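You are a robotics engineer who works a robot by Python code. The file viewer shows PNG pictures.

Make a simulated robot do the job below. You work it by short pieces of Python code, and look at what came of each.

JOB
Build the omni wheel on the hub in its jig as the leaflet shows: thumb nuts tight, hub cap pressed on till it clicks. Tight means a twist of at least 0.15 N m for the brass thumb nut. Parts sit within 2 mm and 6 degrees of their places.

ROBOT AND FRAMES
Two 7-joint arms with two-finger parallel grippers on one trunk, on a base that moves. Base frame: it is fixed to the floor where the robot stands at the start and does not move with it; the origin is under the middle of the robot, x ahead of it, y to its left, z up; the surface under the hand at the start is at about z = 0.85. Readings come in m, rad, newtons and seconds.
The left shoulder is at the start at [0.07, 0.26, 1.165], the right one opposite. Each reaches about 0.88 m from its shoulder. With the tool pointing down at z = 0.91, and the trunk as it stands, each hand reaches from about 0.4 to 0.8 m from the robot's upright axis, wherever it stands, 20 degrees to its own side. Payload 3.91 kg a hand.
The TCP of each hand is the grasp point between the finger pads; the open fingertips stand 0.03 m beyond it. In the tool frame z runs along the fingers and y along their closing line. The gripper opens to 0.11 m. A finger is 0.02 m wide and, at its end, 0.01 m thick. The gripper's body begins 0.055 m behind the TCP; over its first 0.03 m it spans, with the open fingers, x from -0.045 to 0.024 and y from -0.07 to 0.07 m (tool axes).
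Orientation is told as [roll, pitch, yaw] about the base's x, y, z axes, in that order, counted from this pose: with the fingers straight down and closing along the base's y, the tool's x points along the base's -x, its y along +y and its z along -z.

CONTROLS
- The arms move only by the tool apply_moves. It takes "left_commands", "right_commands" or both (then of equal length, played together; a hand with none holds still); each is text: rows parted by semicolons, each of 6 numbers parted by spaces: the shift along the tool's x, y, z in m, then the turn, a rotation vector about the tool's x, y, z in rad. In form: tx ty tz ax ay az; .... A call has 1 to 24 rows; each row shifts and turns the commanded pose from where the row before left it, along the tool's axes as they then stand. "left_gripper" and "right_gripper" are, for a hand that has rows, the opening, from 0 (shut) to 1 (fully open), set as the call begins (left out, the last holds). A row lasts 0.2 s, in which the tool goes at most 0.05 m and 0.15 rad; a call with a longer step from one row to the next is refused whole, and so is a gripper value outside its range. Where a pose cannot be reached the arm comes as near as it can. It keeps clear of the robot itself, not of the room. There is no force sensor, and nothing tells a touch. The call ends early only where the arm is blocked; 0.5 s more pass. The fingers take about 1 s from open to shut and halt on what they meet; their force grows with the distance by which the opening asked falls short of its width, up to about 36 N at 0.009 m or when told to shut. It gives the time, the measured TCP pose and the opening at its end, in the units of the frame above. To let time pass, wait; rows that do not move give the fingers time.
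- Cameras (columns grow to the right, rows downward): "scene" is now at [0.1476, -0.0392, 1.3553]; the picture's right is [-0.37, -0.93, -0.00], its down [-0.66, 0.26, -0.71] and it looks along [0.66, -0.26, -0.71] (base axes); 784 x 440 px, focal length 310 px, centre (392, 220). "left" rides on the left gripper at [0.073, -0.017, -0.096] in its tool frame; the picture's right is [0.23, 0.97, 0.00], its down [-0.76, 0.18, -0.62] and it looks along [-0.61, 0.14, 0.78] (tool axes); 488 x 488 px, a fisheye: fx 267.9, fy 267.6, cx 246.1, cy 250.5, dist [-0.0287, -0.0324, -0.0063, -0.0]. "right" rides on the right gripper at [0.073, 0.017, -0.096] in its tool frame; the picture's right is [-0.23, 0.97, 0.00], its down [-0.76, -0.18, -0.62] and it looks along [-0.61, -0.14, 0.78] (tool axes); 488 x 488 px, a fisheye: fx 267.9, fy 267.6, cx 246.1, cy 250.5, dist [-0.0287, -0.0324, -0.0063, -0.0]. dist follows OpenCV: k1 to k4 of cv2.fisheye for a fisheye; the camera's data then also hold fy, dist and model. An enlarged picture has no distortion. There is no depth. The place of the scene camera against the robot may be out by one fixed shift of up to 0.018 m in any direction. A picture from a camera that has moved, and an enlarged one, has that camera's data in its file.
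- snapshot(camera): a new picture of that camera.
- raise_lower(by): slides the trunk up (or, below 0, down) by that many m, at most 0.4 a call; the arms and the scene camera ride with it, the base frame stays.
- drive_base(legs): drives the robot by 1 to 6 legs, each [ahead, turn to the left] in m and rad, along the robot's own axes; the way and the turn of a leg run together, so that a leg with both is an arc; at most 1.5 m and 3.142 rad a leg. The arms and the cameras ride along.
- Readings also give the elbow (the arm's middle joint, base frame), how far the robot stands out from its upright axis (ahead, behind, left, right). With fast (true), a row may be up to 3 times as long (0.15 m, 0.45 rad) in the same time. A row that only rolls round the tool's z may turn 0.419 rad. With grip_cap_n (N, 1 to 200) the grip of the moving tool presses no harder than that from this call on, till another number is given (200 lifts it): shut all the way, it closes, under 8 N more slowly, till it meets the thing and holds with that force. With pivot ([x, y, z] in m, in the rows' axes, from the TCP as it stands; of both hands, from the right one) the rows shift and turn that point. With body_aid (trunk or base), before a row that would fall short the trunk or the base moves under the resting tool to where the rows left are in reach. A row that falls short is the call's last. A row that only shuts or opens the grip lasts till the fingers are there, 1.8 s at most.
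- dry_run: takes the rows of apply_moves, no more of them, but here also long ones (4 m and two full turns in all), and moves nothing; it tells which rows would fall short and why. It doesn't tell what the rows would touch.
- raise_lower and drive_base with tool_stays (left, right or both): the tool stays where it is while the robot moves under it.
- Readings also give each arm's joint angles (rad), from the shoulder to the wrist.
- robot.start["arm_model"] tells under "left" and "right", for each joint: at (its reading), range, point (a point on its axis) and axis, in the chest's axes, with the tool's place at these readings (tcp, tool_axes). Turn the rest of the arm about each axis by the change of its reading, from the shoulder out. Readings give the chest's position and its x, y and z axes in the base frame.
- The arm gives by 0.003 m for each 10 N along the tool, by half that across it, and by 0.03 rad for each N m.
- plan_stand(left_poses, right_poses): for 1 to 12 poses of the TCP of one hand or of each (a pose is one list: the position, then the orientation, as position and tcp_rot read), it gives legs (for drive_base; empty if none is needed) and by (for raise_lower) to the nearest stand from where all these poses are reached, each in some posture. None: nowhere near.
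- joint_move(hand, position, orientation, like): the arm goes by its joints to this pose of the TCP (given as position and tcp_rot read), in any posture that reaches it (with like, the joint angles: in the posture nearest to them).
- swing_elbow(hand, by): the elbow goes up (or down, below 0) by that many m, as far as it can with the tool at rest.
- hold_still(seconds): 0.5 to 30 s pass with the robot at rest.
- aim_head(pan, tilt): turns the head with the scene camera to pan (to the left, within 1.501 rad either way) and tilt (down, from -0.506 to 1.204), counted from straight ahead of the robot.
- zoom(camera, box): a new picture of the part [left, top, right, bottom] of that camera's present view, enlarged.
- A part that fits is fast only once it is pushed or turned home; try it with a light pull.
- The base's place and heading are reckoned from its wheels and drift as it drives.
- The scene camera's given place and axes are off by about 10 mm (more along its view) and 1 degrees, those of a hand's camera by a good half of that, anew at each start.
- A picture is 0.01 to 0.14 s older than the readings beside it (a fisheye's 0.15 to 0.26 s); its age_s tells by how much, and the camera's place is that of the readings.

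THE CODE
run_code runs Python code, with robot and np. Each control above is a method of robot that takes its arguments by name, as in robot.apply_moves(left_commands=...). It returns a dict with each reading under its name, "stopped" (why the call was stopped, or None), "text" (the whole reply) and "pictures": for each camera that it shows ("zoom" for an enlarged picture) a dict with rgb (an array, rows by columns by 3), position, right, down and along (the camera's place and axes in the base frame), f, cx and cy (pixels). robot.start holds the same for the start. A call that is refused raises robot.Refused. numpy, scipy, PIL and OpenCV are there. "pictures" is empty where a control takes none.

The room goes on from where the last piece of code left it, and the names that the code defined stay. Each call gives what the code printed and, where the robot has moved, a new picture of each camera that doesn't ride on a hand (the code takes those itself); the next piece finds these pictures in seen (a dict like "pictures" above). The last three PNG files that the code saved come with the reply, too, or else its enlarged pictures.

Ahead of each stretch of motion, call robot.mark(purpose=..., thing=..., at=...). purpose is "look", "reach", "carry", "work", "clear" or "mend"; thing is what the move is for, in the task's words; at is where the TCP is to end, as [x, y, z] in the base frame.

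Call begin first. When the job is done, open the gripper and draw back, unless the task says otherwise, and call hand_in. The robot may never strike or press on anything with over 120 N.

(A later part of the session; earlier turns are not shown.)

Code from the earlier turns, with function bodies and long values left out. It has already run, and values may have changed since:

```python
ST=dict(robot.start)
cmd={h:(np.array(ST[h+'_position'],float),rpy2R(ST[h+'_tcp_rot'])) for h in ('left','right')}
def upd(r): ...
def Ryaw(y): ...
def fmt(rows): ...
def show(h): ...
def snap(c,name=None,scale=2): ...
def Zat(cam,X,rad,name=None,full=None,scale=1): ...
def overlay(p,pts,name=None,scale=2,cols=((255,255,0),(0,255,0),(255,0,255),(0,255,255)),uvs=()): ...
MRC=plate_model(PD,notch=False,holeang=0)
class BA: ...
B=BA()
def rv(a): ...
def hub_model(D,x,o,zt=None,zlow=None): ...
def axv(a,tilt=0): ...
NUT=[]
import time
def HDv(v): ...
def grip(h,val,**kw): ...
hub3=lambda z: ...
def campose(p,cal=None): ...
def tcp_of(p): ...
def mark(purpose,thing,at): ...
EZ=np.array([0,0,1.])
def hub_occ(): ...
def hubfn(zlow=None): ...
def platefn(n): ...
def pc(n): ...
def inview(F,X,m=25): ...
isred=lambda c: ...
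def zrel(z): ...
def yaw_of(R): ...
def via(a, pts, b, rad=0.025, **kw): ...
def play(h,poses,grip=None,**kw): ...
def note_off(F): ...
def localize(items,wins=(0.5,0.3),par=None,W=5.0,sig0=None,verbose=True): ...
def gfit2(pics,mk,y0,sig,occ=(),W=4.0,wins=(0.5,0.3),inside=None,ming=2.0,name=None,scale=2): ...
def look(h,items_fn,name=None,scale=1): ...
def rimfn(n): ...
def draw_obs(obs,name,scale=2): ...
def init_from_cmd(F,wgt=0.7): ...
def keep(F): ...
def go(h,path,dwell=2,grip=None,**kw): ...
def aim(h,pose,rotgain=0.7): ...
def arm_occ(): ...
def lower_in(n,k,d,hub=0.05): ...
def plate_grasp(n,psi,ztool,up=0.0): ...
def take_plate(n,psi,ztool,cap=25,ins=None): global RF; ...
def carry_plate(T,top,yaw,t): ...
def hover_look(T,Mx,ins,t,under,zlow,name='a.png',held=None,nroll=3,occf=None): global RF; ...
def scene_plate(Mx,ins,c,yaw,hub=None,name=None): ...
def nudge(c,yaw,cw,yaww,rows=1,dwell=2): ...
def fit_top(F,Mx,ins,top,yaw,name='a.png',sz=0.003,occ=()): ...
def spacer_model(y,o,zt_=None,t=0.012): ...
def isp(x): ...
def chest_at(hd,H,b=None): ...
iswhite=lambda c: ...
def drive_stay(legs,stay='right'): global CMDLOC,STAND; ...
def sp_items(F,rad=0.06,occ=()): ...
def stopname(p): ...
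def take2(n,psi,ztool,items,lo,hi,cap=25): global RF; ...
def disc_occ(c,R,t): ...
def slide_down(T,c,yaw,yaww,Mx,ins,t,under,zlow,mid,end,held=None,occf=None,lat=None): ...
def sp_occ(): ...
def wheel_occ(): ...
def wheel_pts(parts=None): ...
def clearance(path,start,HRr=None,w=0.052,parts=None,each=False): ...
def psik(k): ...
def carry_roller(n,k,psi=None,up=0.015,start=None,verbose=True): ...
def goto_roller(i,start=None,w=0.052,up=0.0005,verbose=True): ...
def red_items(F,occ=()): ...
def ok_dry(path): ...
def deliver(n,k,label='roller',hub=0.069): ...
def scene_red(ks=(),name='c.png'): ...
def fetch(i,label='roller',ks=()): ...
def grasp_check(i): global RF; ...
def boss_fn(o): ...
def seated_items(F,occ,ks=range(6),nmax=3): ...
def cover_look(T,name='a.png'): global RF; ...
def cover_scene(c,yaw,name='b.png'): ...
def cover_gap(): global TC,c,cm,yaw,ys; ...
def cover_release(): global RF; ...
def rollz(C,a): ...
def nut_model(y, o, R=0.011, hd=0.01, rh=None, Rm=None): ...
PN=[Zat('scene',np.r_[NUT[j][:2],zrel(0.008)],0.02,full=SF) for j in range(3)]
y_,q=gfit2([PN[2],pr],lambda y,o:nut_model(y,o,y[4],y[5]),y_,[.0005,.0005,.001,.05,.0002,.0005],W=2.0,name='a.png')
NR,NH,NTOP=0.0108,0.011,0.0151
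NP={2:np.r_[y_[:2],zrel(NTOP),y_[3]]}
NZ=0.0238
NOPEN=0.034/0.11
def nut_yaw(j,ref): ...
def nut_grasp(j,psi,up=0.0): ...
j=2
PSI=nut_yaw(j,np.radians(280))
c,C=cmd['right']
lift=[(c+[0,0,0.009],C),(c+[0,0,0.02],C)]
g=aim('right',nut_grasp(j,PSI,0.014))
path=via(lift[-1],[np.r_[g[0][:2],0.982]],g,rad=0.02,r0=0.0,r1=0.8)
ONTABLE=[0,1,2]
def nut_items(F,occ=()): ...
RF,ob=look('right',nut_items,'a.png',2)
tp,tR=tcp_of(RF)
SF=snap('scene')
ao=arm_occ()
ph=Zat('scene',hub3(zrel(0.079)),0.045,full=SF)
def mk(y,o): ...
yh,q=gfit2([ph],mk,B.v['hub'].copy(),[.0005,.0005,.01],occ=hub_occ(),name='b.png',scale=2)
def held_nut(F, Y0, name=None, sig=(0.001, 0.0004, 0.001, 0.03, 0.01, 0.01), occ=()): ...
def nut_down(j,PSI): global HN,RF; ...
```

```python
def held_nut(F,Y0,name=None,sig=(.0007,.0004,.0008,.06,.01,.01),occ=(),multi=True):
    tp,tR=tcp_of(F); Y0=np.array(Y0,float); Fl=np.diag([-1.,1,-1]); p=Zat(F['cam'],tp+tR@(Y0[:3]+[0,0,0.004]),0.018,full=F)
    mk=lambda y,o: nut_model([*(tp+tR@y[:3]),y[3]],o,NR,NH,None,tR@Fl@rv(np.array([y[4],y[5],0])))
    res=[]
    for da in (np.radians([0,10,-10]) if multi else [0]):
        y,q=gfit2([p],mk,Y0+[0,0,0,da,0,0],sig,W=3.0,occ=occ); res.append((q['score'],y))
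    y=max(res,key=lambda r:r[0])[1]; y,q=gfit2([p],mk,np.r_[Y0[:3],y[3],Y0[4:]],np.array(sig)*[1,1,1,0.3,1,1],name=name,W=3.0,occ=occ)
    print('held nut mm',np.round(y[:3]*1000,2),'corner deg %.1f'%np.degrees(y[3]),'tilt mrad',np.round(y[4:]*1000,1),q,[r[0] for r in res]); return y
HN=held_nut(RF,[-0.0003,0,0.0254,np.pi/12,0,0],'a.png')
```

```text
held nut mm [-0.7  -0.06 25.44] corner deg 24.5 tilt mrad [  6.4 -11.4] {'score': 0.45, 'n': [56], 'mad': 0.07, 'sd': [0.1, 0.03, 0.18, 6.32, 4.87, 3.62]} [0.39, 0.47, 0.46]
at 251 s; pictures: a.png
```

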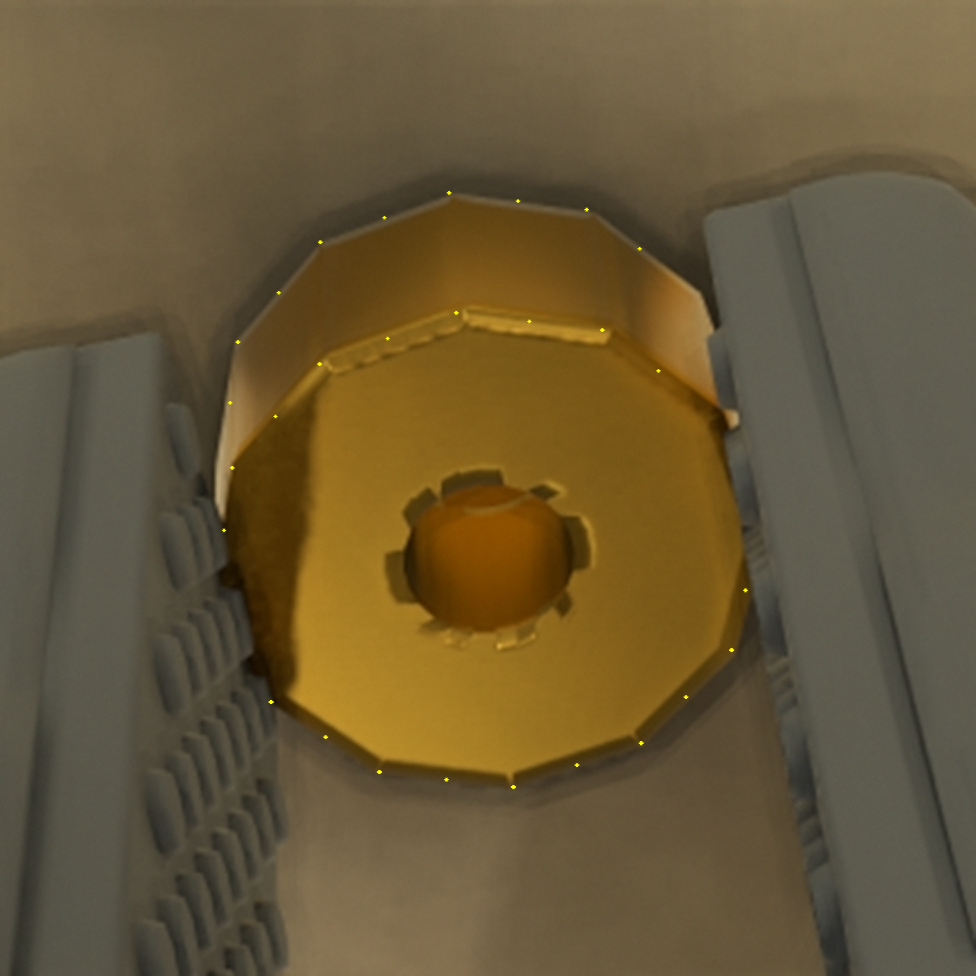

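```python
def stud(k,z=0.0818): return hub3(zrel(z))+0.036*axv(B.v['hub'][2]+k*2*np.pi/3)
print(axv(0))
NUTON={}
def nut_occ(top,hd=NH): return [('cyl',np.array(top)-[0,0,hd/2],EZ,0.0112,hd/2),('cyl',np.array(top)-[0,0,0.013],EZ,0.0075,0.002)]
def wheel_items(F,occ=()):
    oc=list(occ)+sum([nut_occ(t) for t in NUTON.values()],[])
    p=Zat(F['cam'],pc('wrc'),0.08,full=F); ph=Zat(F['cam'],hub3(zrel(0.078)),0.045,full=F)
    return [(p,rimfn('wrc'),isred,oc+wheel_occ()),(ph,boss_fn,None,oc+hub_occ()[1:]),(ph,hubfn(0.072),None,oc+hub_occ())]
def nut_look(k,name='a.png',nname='b.png',multi=False):
    global RF,HN
    RF=snap('right'); init_from_cmd(RF); HN=held_nut(RF,HN,nname,multi=multi); tp,tR=tcp_of(RF)
    ob=localize(wheel_items(RF,nut_occ(tp+tR@HN[:3]))); note_off(RF)
    if name: draw_obs([ob[0],ob[2]],name,1)
    tp,tR=tcp_of(RF); top=tp+tR@HN[:3]; n=tR@np.diag([-1.,1,-1])@rv(np.array([HN[4],HN[5],0]))@EZ; bot=top-n*NTOP
    d=bot-stud(k,0.0696); print('nut foot - seat mm',np.round(d*1000,2),'axis',np.round(n[:2]*1000,1),'tips %.1f'%((tp[2]-0.03-zrel(0))*1000),'yaw %.1f'%(np.degrees(yaw_of(tR))%360)); return d
def carry_nut(k,yawdeg,up=0.0045):
    R=Ryaw(np.radians(yawdeg)); want=(stud(k)+[0,0,up+NTOP]-R@HN[:3],R); g=aim('right',want); c=cmd['right'][0]; zc=g[0][2]+0.014
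    return via(cmd['right'],[np.r_[c[:2],zc-0.004],np.r_[g[0][:2],zc]],g,rad=0.02,r0=0.1,r1=0.88)
k=0; path=carry_nut(k,346)
print(len(path),[np.round(p-hub3(zrel(0)),3) for p,R in path])
if ok_dry(path+[(path[-1][0]-[0,0,0.018],path[-1][1])]):
    mark('carry','brass thumb nut',stud(k,0.0696)+[0,0,NTOP+HN[2]]); go('right',path,3); d=nut_look(k)
```

```text
[1. 0. 0.]
11 [array([0.075, 0.112, 0.046]), array([0.075, 0.112, 0.057]), array([0.075, 0.112, 0.075]), array([0.075, 0.112, 0.101]), array([0.073, 0.106, 0.132]), array([0.063, 0.073, 0.139]), array([0.054, 0.042, 0.14 ]), array([0.047, 0.017, 0.141]), array([ 0.042, -0.   ,  0.14 ]), array([ 0.039, -0.008,  0.134]), array([ 0.039, -0.009,  0.128])]
right t=254.3 pos [ 0.5512 -0.289   0.9771] rpy [ 0.002 -0.001 -0.24 ] err mm [-2.17    1.8547 -0.7159] rot err [ 0.0033 -0.0021  0.0092] w 0.0195 q [1.473, 0.735, -2.192, 2.012, -0.958, -0.344, -2.777]
held nut mm [-0.45  0.05 25.04] corner deg 24.7 tilt mrad [  4.6 -30.2] {'score': 0.66, 'n': [54], 'mad': 0.062, 'sd': [0.09, 0.03, 0.16, 5.87, 5.13, 3.76]} [0.65]
search score 0.86; localize n_right_254.3 [-1.91 -1.62  0.33 -0.07 -0.62 -3.49] sd [0.11 0.1  0.14 1.8  1.88 0.87] n [172, 75, 99] mad mm [0.17, 0.14, 0.1]
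true - cmd mm [-4.08  0.24 -0.38] mrad [ 3.2 -2.7  5.7]
nut foot - seat mm [ 1.22  1.08 17.41] axis [-32.4   1.3] tips 97.1 yaw 345.9
at 254 s; pictures: scene, b.png, a.png
```

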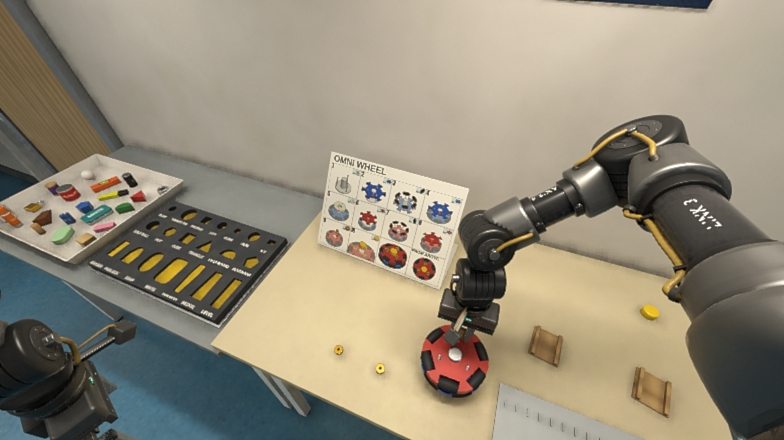

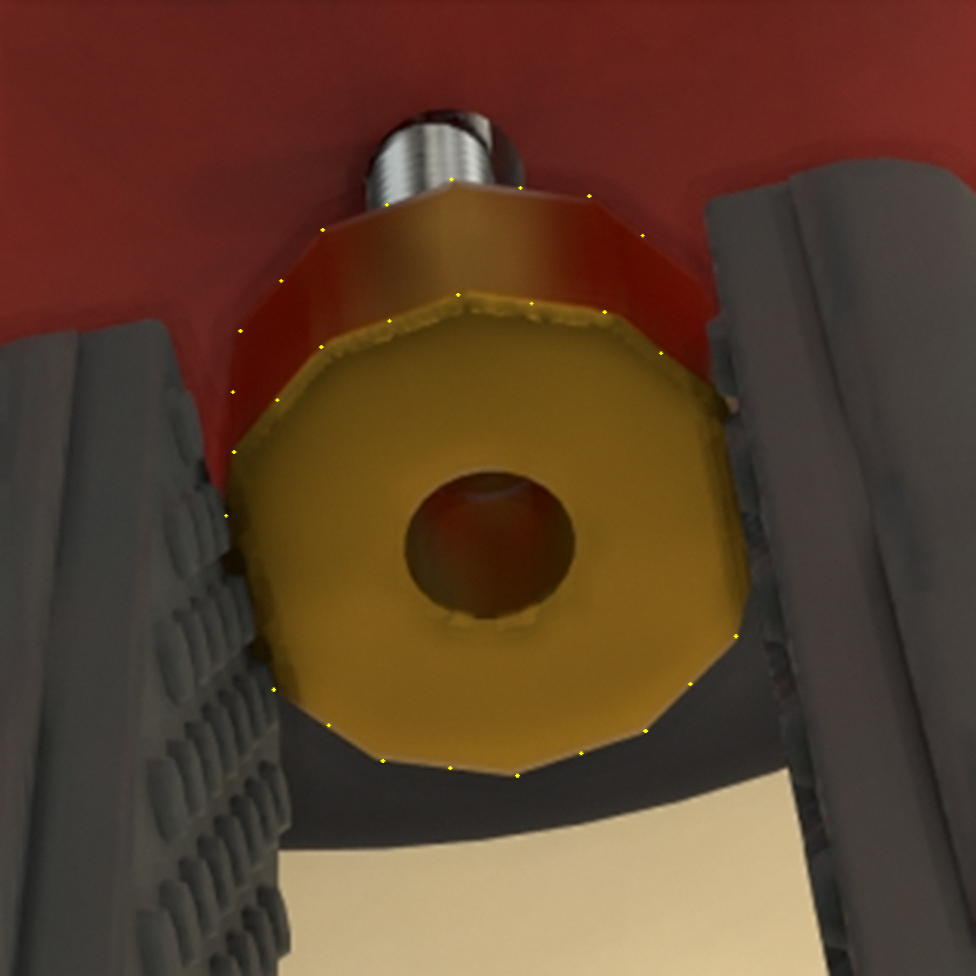

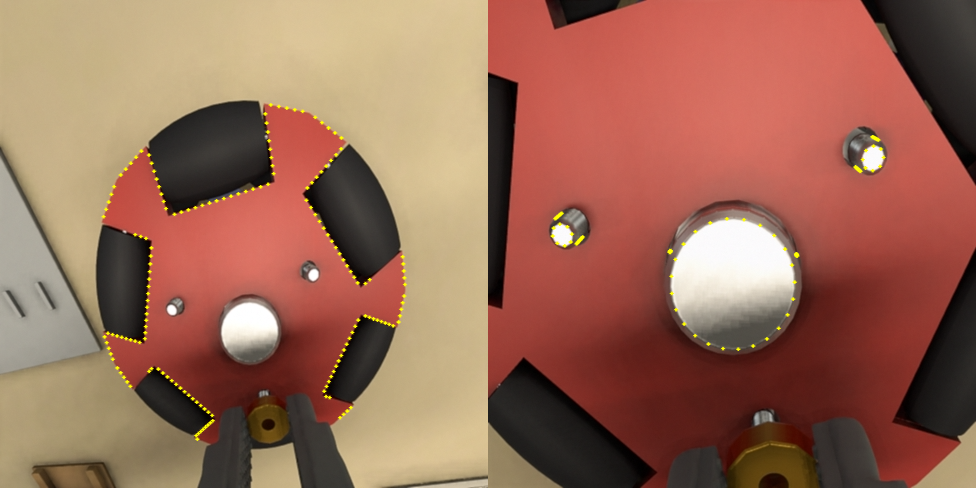

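```python
_held_nut=held_nut
def held_nut(F,Y0,name=None,sig=(.0007,.0004,.0006,.06,.002,.002),occ=(),multi=True):
    Y0=np.array(Y0,float); Y0[4:]=0; return _held_nut(F,Y0,name,sig,occ,multi)
HN[:3]=[-0.0006,0,0.0253]
d=nut_look(k,None,None); keep(RF)
p_,C=cmd['right']; mv=np.r_[-d[:2],0.0142-d[2]]
go('right',[(p_+mv,C)],2); d=nut_look(k,None,'b.png')
```

```text
held nut mm [-0.73  0.04 25.13] corner deg 24.2 tilt mrad [0.2 0.4] {'score': 0.61, 'n': [53], 'mad': 0.052, 'sd': [0.09, 0.03, 0.15, 5.91, 1.93, 1.82]} [0.61]
search score 0.85; localize n_right_254.3 [-1.9  -1.62  0.32 -0.15 -0.34 -3.47] sd [0.11 0.1  0.14 1.81 1.89 0.87] n [172, 78, 99] mad mm [0.16, 0.14, 0.1]
true - cmd mm [-4.07  0.24 -0.4 ] mrad [ 3.1 -2.4  5.8]
nut foot - seat mm [ 1.03  1.04 17.31] axis [-1.5 -1.8] tips 97.1 yaw 345.9
right t=255.0 pos [ 0.5514 -0.2899  0.9741] rpy [ 0.002 -0.001 -0.241] err mm [-0.9456  1.994  -0.6074] rot err [ 0.0033 -0.0021  0.0082] w 0.0195 q [1.464, 0.735, -2.194, 2.007, -0.953, -0.349, -2.784]
held nut mm [-0.53  0.08 24.85] corner deg 23.6 tilt mrad [-0.4 -0.4] {'score': 0.6, 'n': [54], 'mad': 0.035, 'sd': [0.09, 0.03, 0.15, 5.91, 1.93, 1.8]} [0.6]
search score 0.86; localize n_right_255.0 [-2.78 -1.9   0.07 -0.43 -0.29 -3.79] sd [0.1  0.1  0.14 1.78 1.86 0.89] n [170, 75, 96] mad mm [0.18, 0.13, 0.09]
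true - cmd mm [-3.74  0.1  -0.53] mrad [ 2.8 -2.4  4.5]
nut foot - seat mm [ 0.16 -0.08 14.34] axis [-2.  -0.7] tips 93.9 yaw 345.8
at 255 s; pictures: scene, b.png
```

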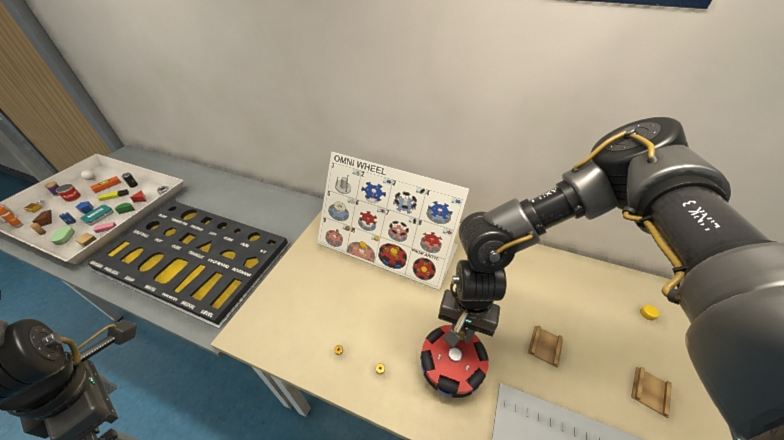

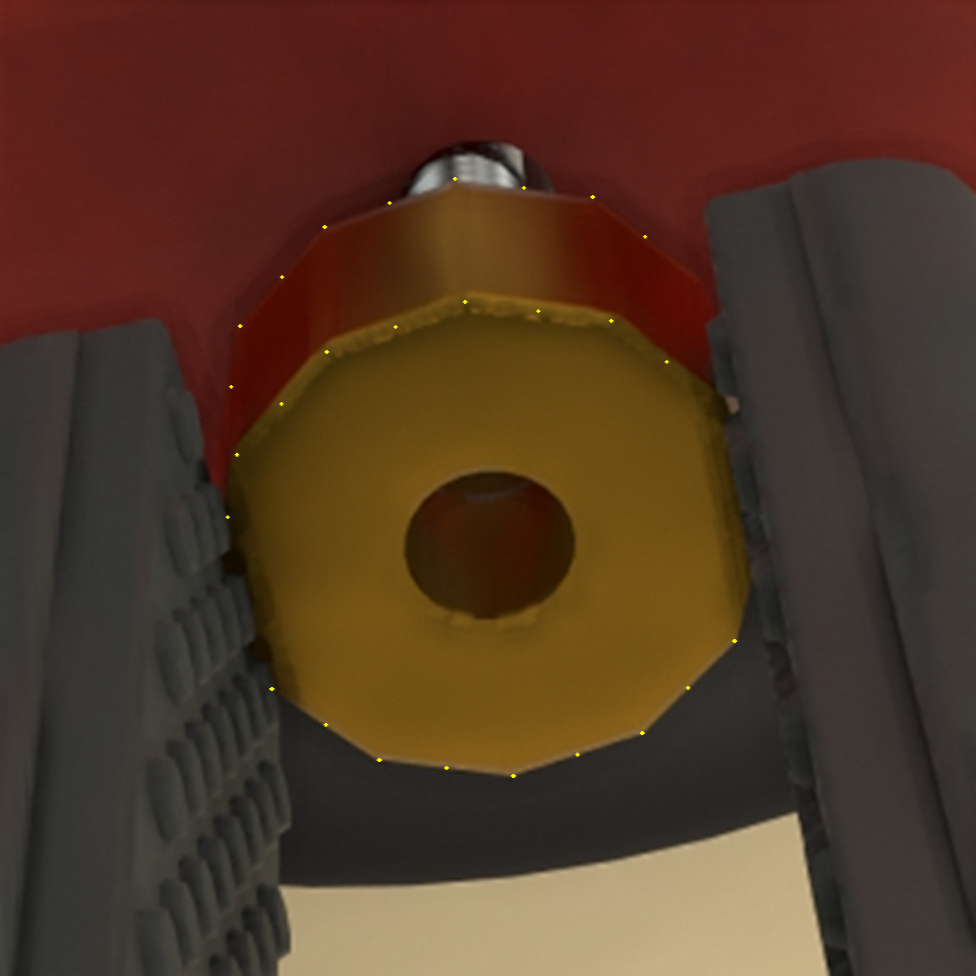

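```python
HN0=np.array([-0.0008,0.00005,0.0253,np.radians(24),0,0])
def nlook(k,nname='b.png',multi=False):
    global HN
    HN=HN0.copy(); return nut_look(k,None,nname,multi)
p_,C=cmd['right']
go('right',[(p_+[0,0,-0.003],C),(p_+[0,0,-0.006],C)],2); d=nlook(k)
```

```text
right t=255.9 pos [ 0.5508 -0.2899  0.9686] rpy [ 0.002  0.001 -0.241] err mm [-1.5456  1.9958 -0.1074] rot err [ 0.0038 -0.0001  0.0082] w 0.0195 q [1.452, 0.731, -2.194, 1.995, -0.944, -0.353, -2.793]
held nut mm [-0.56  0.08 24.88] corner deg 23.4 tilt mrad [-0.4 -0.4] {'score': 0.61, 'n': [52], 'mad': 0.03, 'sd': [0.09, 0.03, 0.15, 6.0, 1.94, 1.81]} [0.63]
search score 0.86; localize n_right_255.9 [-2.1  -1.86  0.57 -0.01 -1.19 -3.62] sd [0.09 0.09 0.14 1.81 1.87 0.91] n [167, 74, 96] mad mm [0.19, 0.14, 0.1]
true - cmd mm [-3.65  0.14  0.46] mrad [ 3.7 -1.3  4.6]
nut foot - seat mm [ 0.23 -0.01  9.3 ] axis [-1.  -1.7] tips 88.9 yaw 345.8
at 256 s; pictures: scene, b.png
```

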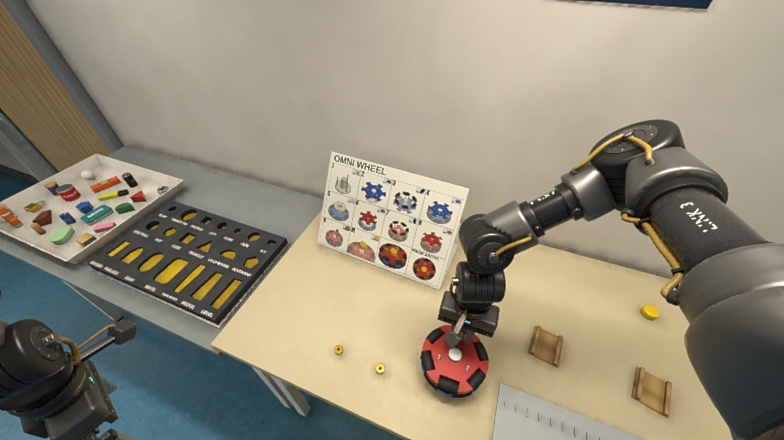

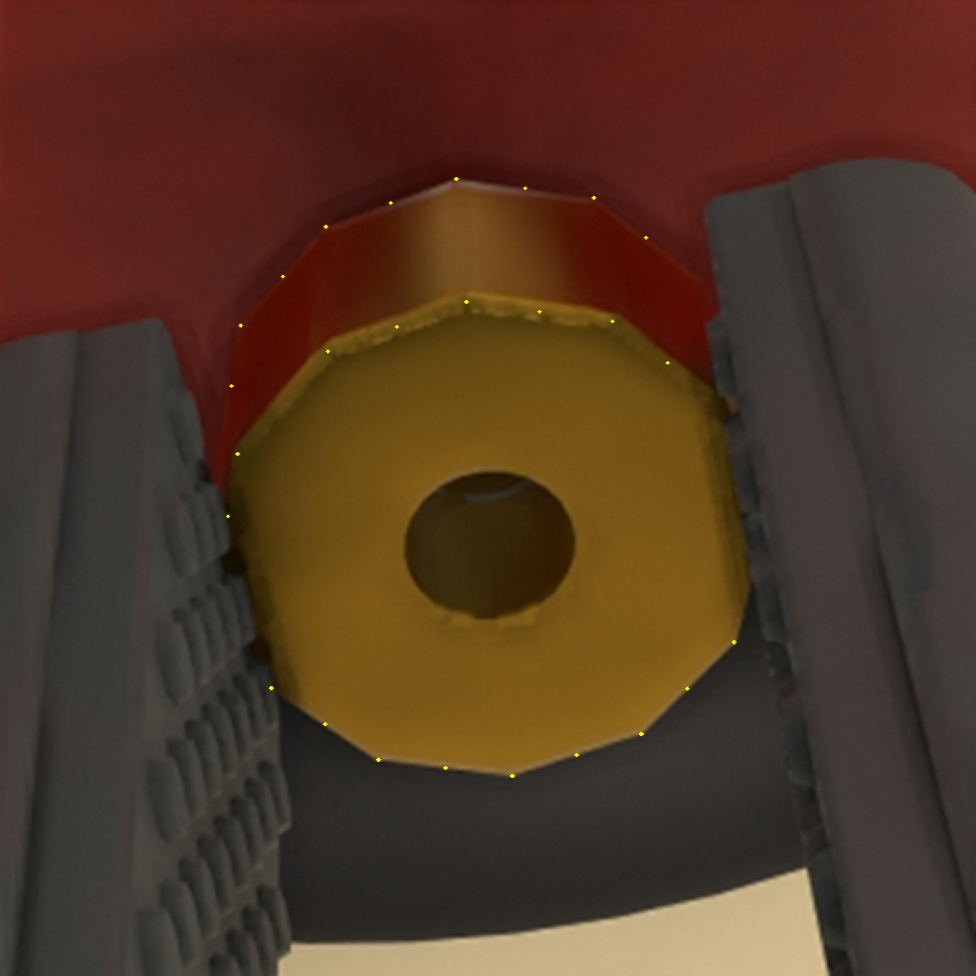

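```python
p_,C=cmd['right']
go('right',[(p_+[0,0,-0.002],C),(p_+[0,0,-0.004],C)],2); d=nlook(k)
```

```text
right t=256.8 pos [ 0.5513 -0.29    0.965 ] rpy [ 0.003  0.001 -0.241] err mm [-1.0459  1.8943  0.2926] rot err [ 0.0047 -0.0004  0.0082] w 0.0195 q [1.442, 0.733, -2.194, 1.988, -0.935, -0.358, -2.803]
held nut mm [-0.54  0.09 24.87] corner deg 23.4 tilt mrad [-0.5 -0.4] {'score': 0.65, 'n': [53], 'mad': 0.034, 'sd': [0.09, 0.03, 0.15, 5.93, 1.94, 1.79]} [0.66]
search score 0.82; localize n_right_256.8 [-3.02 -1.99  0.42 -0.14  0.2   1.21] sd [0.09 0.08 0.14 1.79 1.88 0.97] n [163, 80, 98] mad mm [0.17, 0.15, 0.14]
true - cmd mm [-4.07 -0.09  0.71] mrad [ 4.6 -0.2  9.4]
nut foot - seat mm [-0.24 -0.18  5.56] axis [ 0.2 -2.4] tips 85.1 yaw 346.1
at 257 s; pictures: scene, b.png
```

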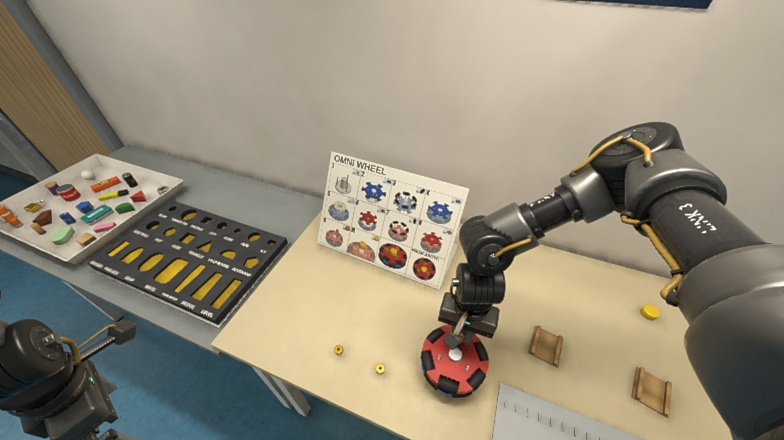

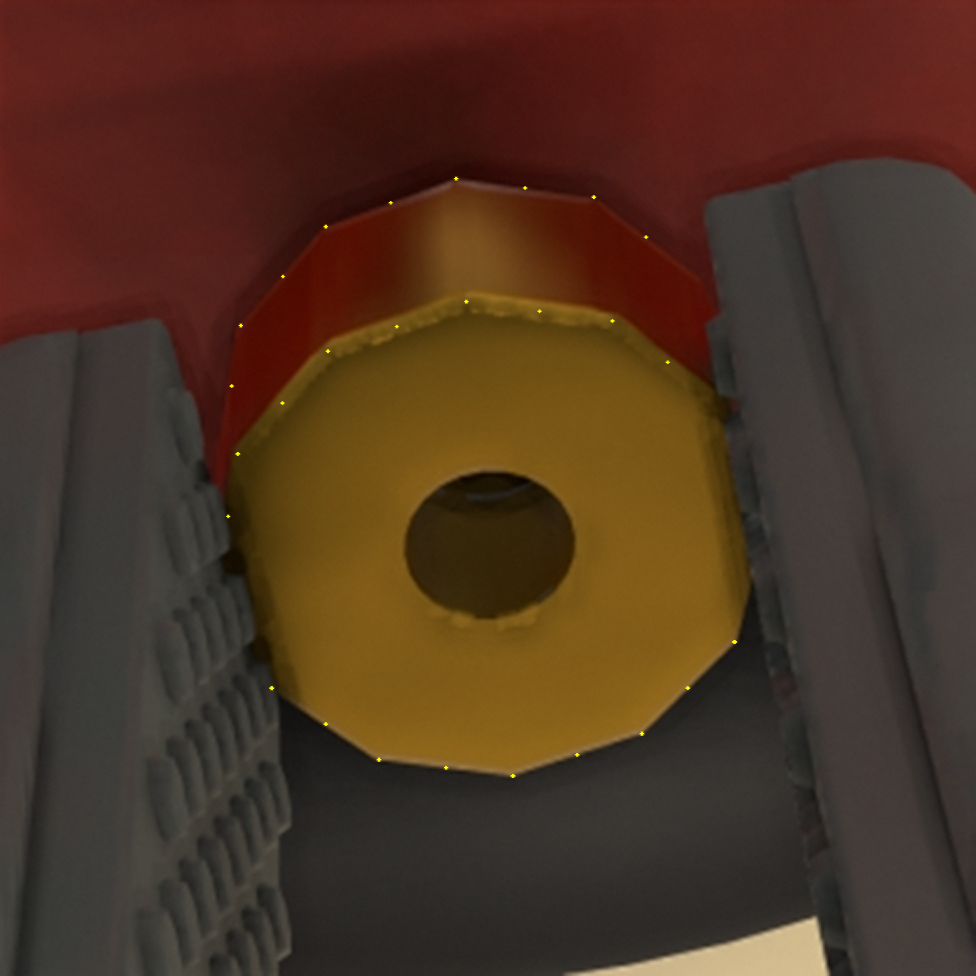

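```python
p_,C=cmd['right']
go('right',[(p_+[0,0,-0.0025],C),(p_+[0,0,-0.0045],C)],2); d=nlook(k)
```

```text
right t=257.7 pos [ 0.5495 -0.2917  0.9646] rpy [ 0.002 -0.004 -0.243] err mm [-2.851   0.1996  4.3926] rot err [ 0.0025 -0.005   0.0062] w 0.0195 q [1.438, 0.73, -2.194, 1.984, -0.935, -0.365, -2.801]
held nut mm [-0.57  0.1  25.  ] corner deg 23.6 tilt mrad [-0.5  0.3] {'score': 0.67, 'n': [54], 'mad': 0.047, 'sd': [0.09, 0.03, 0.15, 5.85, 1.93, 1.79]} [0.67]
search score 0.84; localize n_right_257.7 [-1.28  0.1  -0.93  0.56  0.97  5.15] sd [0.08 0.08 0.14 1.79 1.87 0.96] n [164, 77, 96] mad mm [0.17, 0.13, 0.12]
true - cmd mm [-4.13  0.3   3.46] mrad [ 3.1 -4.  11.4]
nut foot - seat mm [-0.14  0.15  3.69] axis [-3.  -1.2] tips 83.4 yaw 346.2
at 258 s; pictures: scene, b.png
```

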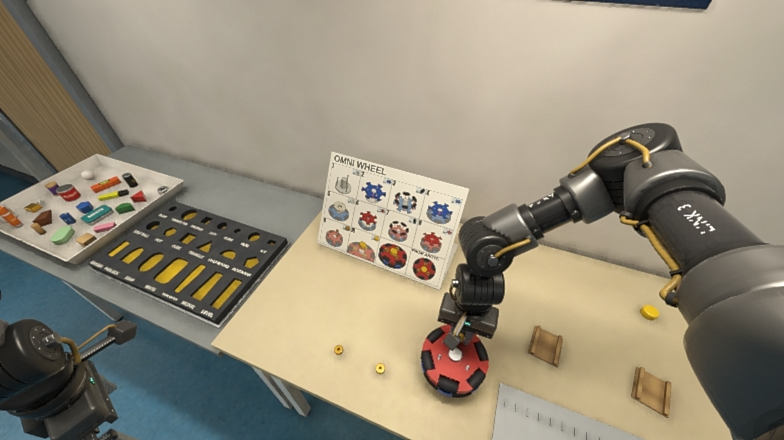

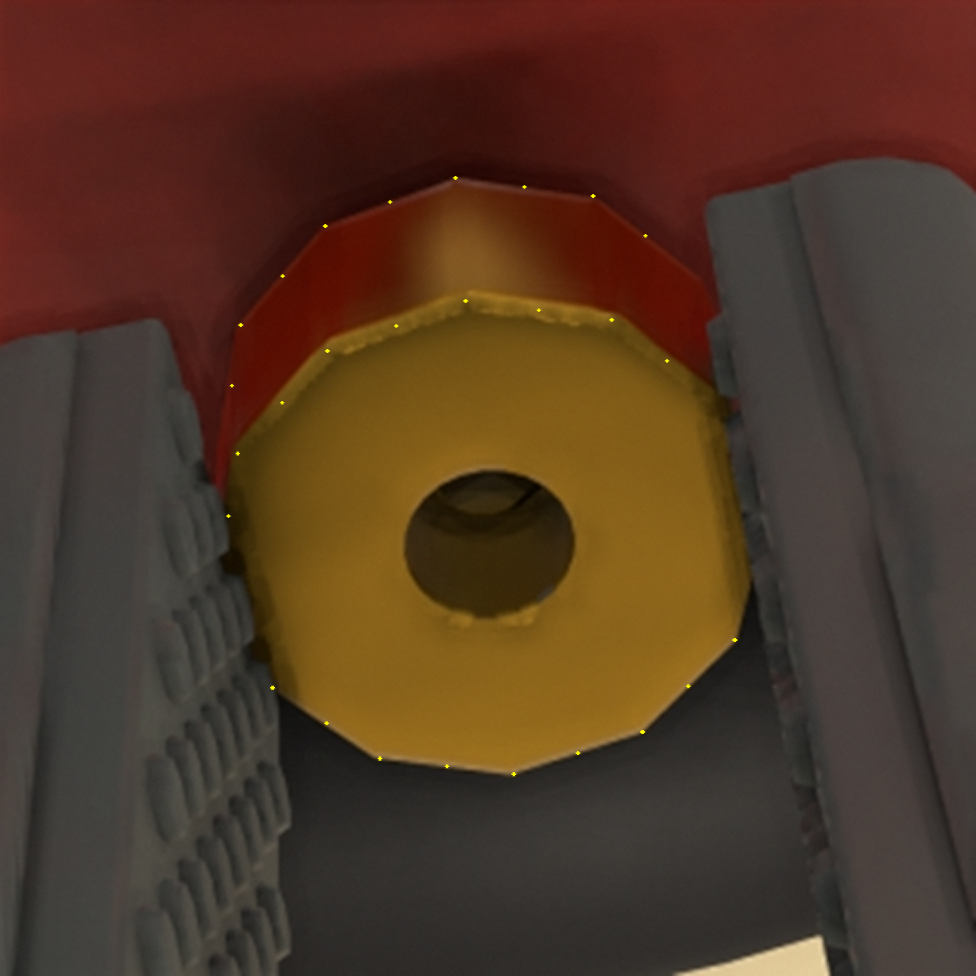

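```python
def spin(deg,piv=(0,0,0),dwell=1,step=0.40,**kw):
    # deg>0: clockwise seen from above
    a=np.radians(deg); n=int(np.ceil(abs(a)/step+0.9)) if abs(a)>step*1.5 else int(np.ceil(abs(a)/step)); w=np.ones(n)
    if n>2: w[0]=w[-1]=0.55
    rows=[[0,0,0,0,0,a*x/w.sum()] for x in w]+[[0]*6]*dwell; piv=np.array(piv,float)
    args=dict(right_commands=fmt(np.array(rows)))
    if np.any(piv): args['pivot']=[float(x) for x in piv]
    r=robot.apply_moves(**args,**kw); upd(r); p,C=cmd['right']; Q=C@rv(np.array([0,0,a])); cmd['right']=(p+C@piv-Q@piv,Q)
    if r['stopped'] or 'short' in r['text']: print(r['text'])
    show('right'); time.sleep(0.5); return r
mark('work','brass thumb nut',cmd['right'][0])
try:
    r=spin(160,(-0.0011,0,0)); d=nlook(k,multi=True)
except robot.Refused as e: print('refused',e)
```

```text
right t=259.8 pos [ 0.554  -0.2924  0.9627] rpy [ 0.001  0.007 -3.03 ] err mm [-0.513  -0.3456  2.4937] rot err [ 0.0013 -0.0077  0.0118] w 0.0195 q [1.295, 0.791, -1.951, 1.965, -1.096, -0.4, -0.063]
held nut mm [-1.17 -0.16 25.  ] corner deg 24.1 tilt mrad [0.1 0.1] {'score': 0.48, 'n': [56], 'mad': 0.068, 'sd': [0.09, 0.03, 0.15, 6.13, 1.86, 1.76]} [0.49, 0.42, 0.41]
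search score 0.47; localize n_right_259.8 [-4.43 -2.14  0.21  0.26  1.28  3.83] sd [0.1  0.16 0.14 1.48 2.18 4.04] n [29, 37, 20] mad mm [0.38, 0.12, 0.15]
true - cmd mm [-4.95 -2.47  2.7 ] mrad [ 1.6 -6.4 15.6]
nut foot - seat mm [-0.44 -2.78  2.92] axis [-5.9  0.1] tips 82.6 yaw 186.4
at 260 s; pictures: scene, b.png
```

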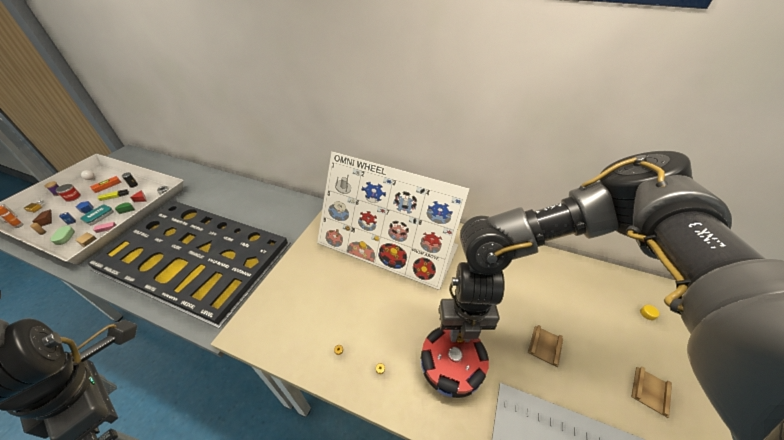

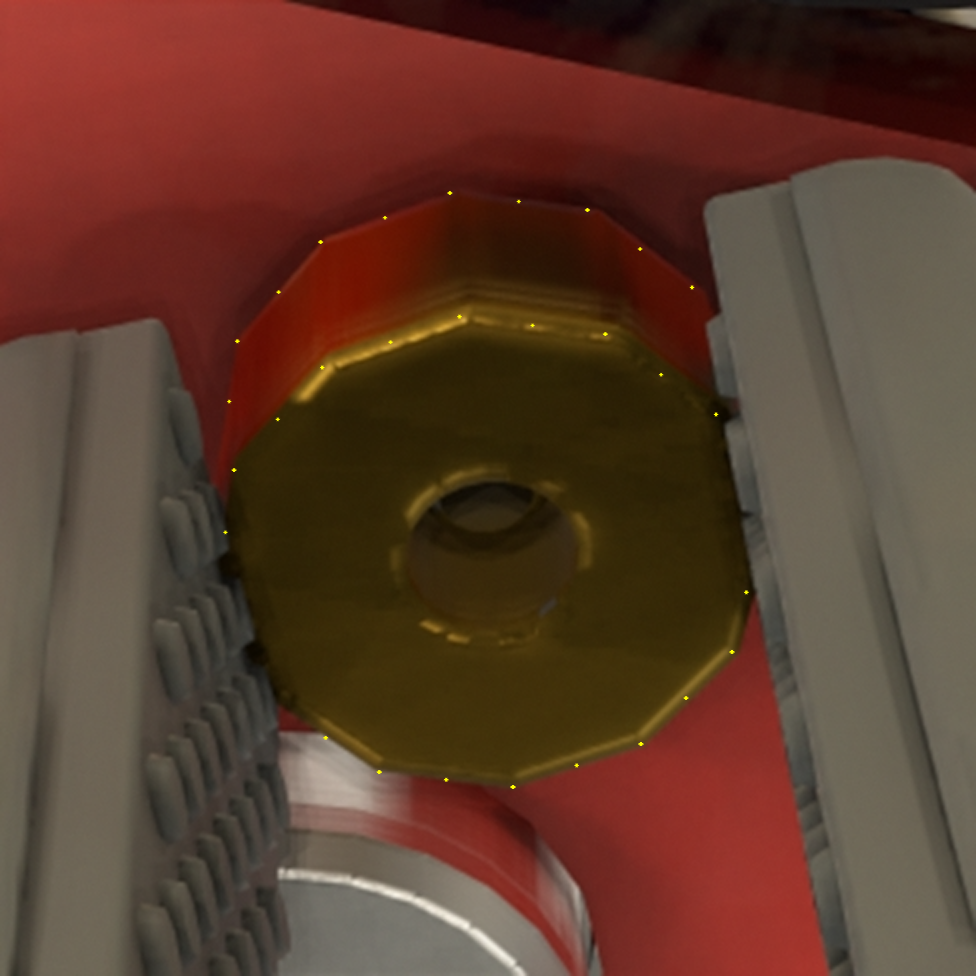

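```python
r=spin(163,(-0.0011,0,0)); d=nlook(k,multi=True)
def bore(F,name='a.png'):
    tp,tR=tcp_of(F); return Zat('right',tp+tR@HN[:3],0.008,name,full=F,scale=2)
pb=bore(RF)
```

```text
right t=261.9 pos [ 0.5495 -0.2925  0.9608] rpy [-0.007 -0.004  0.409] err mm [-2.9026  0.0959  0.5916] rot err [-0.0033 -0.007   0.0125] w 0.0195 q [1.145, 0.815, -1.719, 1.953, -1.243, -0.443, 2.751]
held nut mm [-1.35 -0.   24.81] corner deg 23.5 tilt mrad [-0.1  1.4] {'score': 0.55, 'n': [53], 'mad': 0.052, 'sd': [0.11, 0.03, 0.17, 6.8, 1.94, 1.86]} [0.55, 0.46, 0.49]
search score 0.51; localize n_right_261.9 [-2.66 -2.98  1.26 -0.36  0.22  3.62] sd [0.1  0.12 0.17 2.32 2.37 2.34] n [82, 80, 57] mad mm [0.69, 0.11, 0.12]
true - cmd mm [-5.58 -2.87  1.86] mrad [-3.7 -6.8 16.1]
nut foot - seat mm [-0.77 -3.42  2.27] axis [-5.   5.9] tips 81.8 yaw 23.5
at 262 s; pictures: scene, b.png, a.png
```

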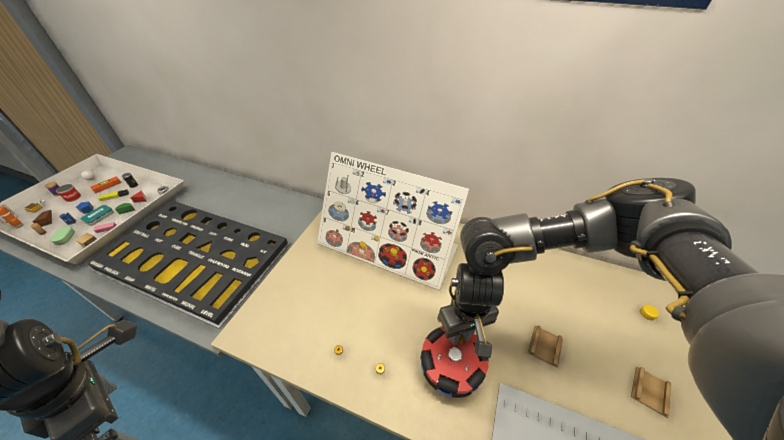

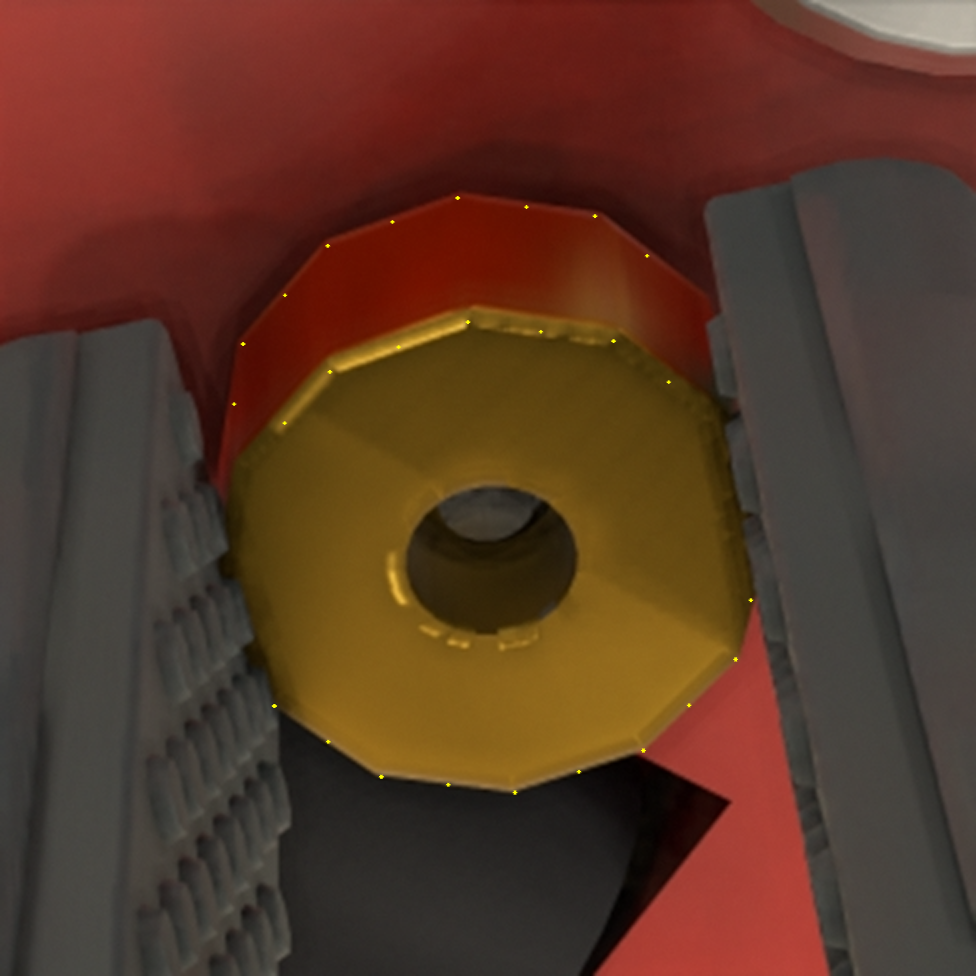

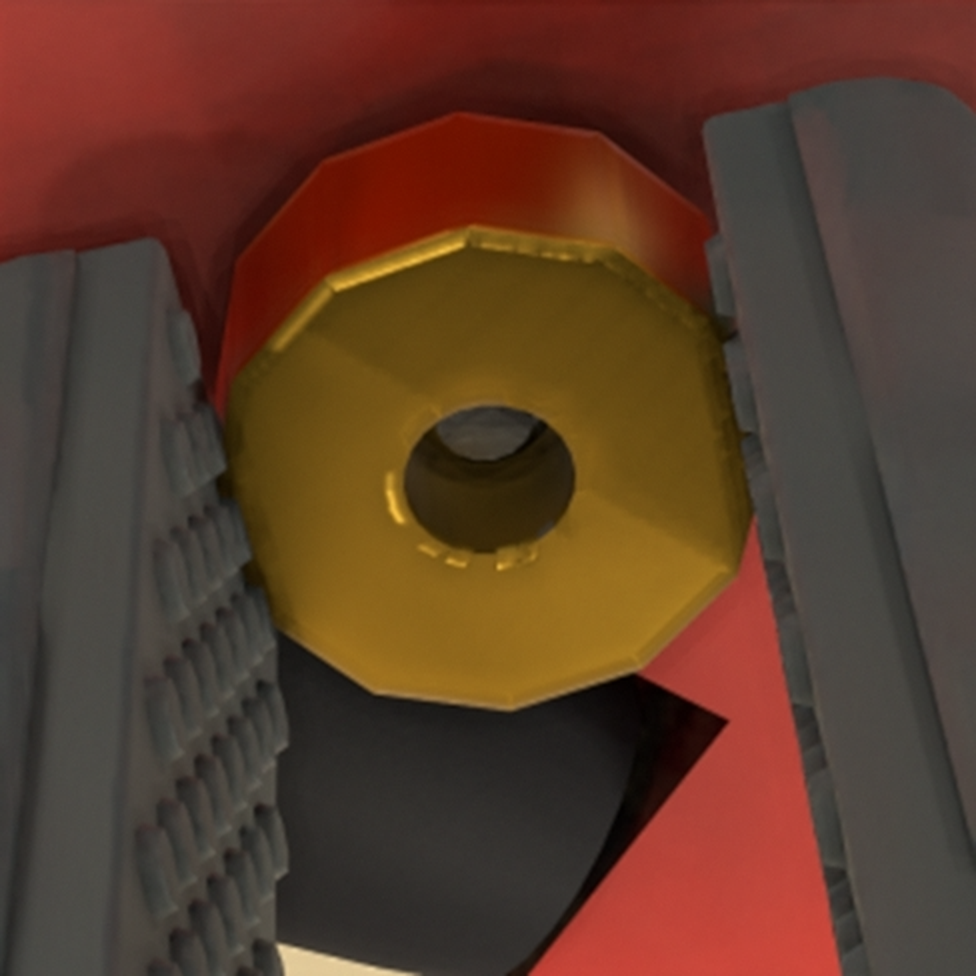

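```python
SF=snap('scene'); ao=arm_occ(); ob=localize(nut_items(SF,ao),W=3.0)
pw2=Zat('scene',pc('wrc'),0.085,full=SF)
X=platefn('wrc')(None)[0][:-62]; Xh=hubfn(0.0745)(campose(pw2)[0])[0]
overlay(pw2,[X,Xh],'a.png')
p=Zat('right',pc('wrc'),0.08,full=RF); overlay(p,[X,hubfn(0.0745)(campose(p)[0])[0]],'b.png')
```

```text
search score 0.72; localize n_scene_261.9 [-1.14 -4.49 -1.02 -1.15 -1.84 -1.28] sd [1.14 1.15 0.67 1.4  1.53 0.57] n [78, 77] mad mm [0.1, 0.13]
at 262 s; pictures: a.png, b.png
```

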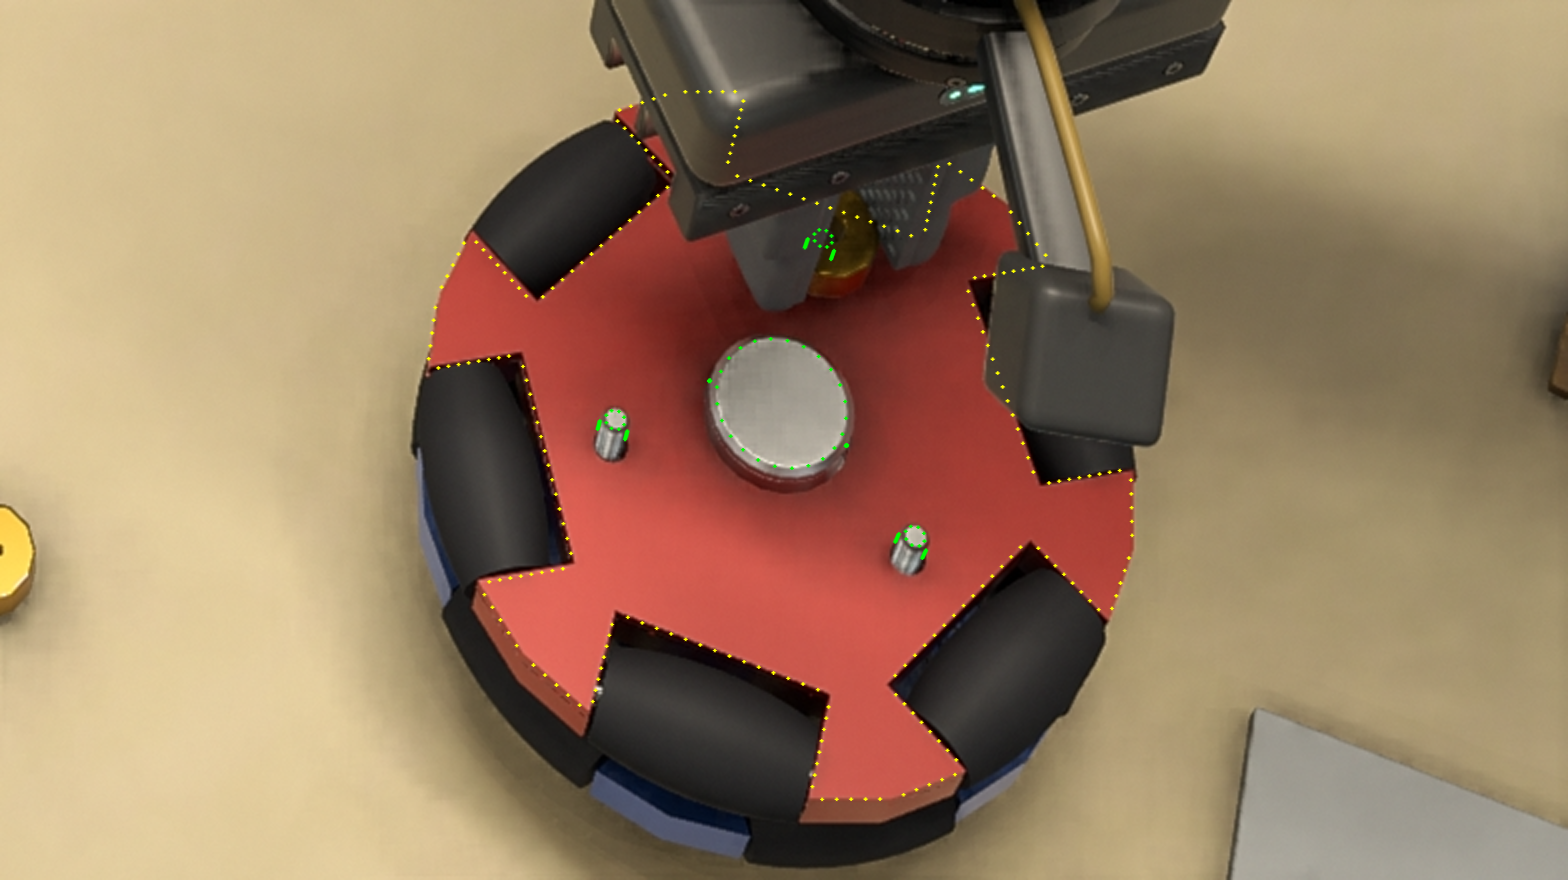

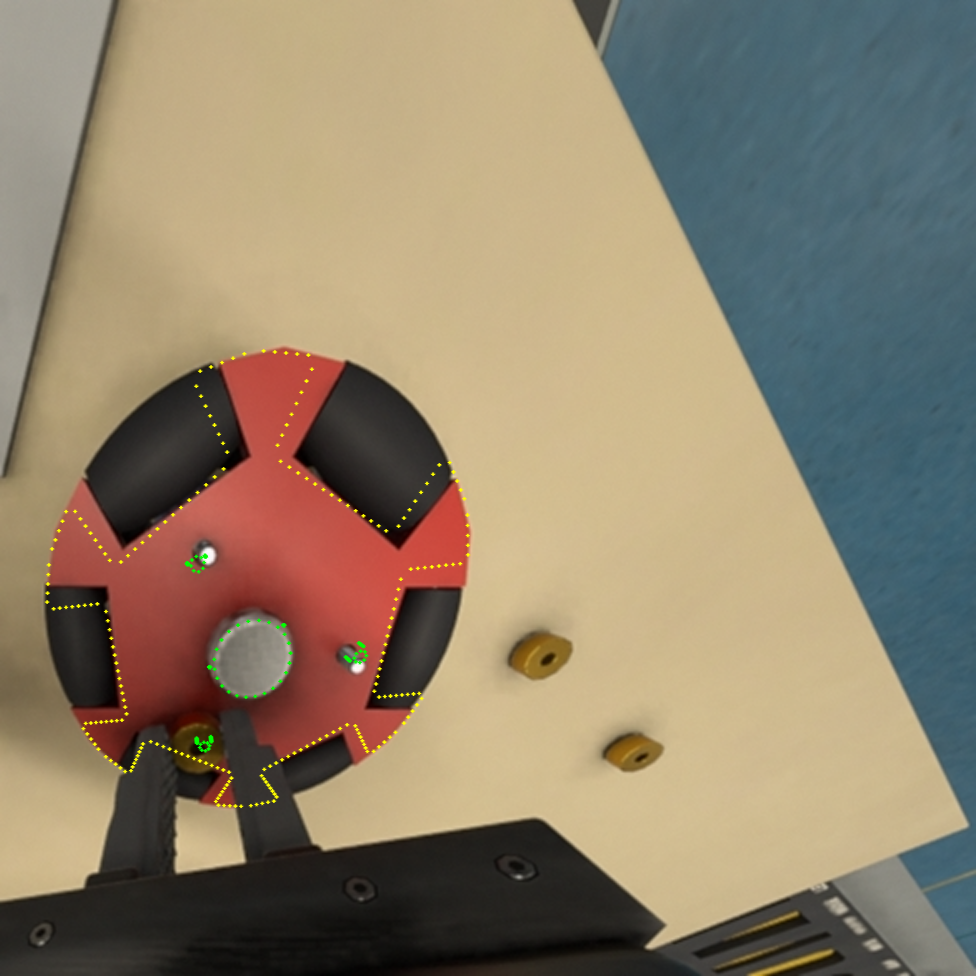

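```python
PIV=(-0.0011,0,0); TURNED={0:323}
def rewind(deg,piv=PIV):
    grip('right',0.029/0.11); spin(-deg,piv,dwell=0); grip('right',0,grip_cap_n=20)
rewind(323)
HN0[:3]=[-0.0008,0,0.0235]; HN0[3]=np.radians(15)
def held_nut(F,Y0,name=None,sig=(.001,.0004,.0012,.06,.002,.002),occ=(),multi=True):
    Y0=np.array(Y0,float); Y0[4:]=0; return _held_nut(F,Y0,name,sig,occ,multi)
d=nlook(k,'a.png',multi=True); HN0[:4]=HN[:4]
if d[2]>0.001:
    spin(323,PIV,dwell=3); TURNED[0]+=323; d=nlook(k,'b.png',multi=True)
```

```text
right t=262.8 pos [ 0.5506 -0.2914  0.9584] rpy [-0.002  0.004  0.405] err mm [-1.7994  1.1927 -1.8084] rot err [-0.0018  0.0023  0.0085] w 0.0283 q [1.14, 0.813, -1.719, 1.943, -1.237, -0.436, 2.742]
right t=266.2 pos [ 0.5494 -0.2923  0.9601] rpy [ 0.002 -0.004 -0.237] err mm [-2.9528 -0.4001 -0.1074] rot err [ 0.0025 -0.005   0.0122] w 0.0283 q [1.443, 0.73, -2.21, 1.986, -0.922, -0.363, -2.808]
right t=267.2 pos [ 0.55   -0.2924  0.9606] rpy [ 0.003 -0.004 -0.237] err mm [-2.3531 -0.5018  0.3926] rot err [ 0.0035 -0.0052  0.0122] w 0.0197 q [1.443, 0.73, -2.208, 1.988, -0.922, -0.367, -2.806]
held nut mm [-1.17  0.08 22.89] corner deg 4.4 tilt mrad [-0.4  0.8] {'score': 0.55, 'n': [58], 'mad': 0.076, 'sd': [0.09, 0.03, 0.15, 5.58, 1.91, 1.82]} [0.48, 0.47, 0.55]
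search score 0.76; localize n_right_267.2 [-2.04  0.77 -0.42  1.57  1.39  8.8 ] sd [0.08 0.08 0.14 1.78 1.89 1.  ] n [163, 80, 97] mad mm [0.16, 0.14, 0.14]
true - cmd mm [-4.39  0.28 -0.02] mrad [ 5.1 -3.8 21. ]
nut foot - seat mm [0.16 0.05 2.31] axis [-2.3 -3.4] tips 79.9 yaw 346.8
right t=270.9 pos [ 0.5508 -0.2929  0.9604] rpy [-0.003  0.002  0.405] err mm [-1.6038 -0.3079  0.1916] rot err [-0.002   0.0001  0.0085] w 0.0196 q [1.136, 0.819, -1.714, 1.95, -1.239, -0.44, 2.745]
held nut mm [-1.03  0.07 22.76] corner deg 4.4 tilt mrad [-0.3 -0.6] {'score': 0.6, 'n': [62], 'mad': 0.068, 'sd': [0.09, 0.03, 0.16, 5.69, 1.89, 1.8]} [0.6, 0.5, 0.47]
search score 0.83; localize n_right_270.9 [-2.64  0.68 -1.08 -0.83  0.09 20.96] sd [0.09 0.09 0.15 2.06 2.16 1.19] n [177, 79, 100] mad mm [0.36, 0.12, 0.09]
true - cmd mm [-4.24  0.38 -0.89] mrad [-2.8  0.1 29.4]
nut foot - seat mm [-0.   -0.16  1.57] axis [0.  4.4] tips 79.0 yaw 24.2
at 271 s; pictures: scene, a.png, b.png
```

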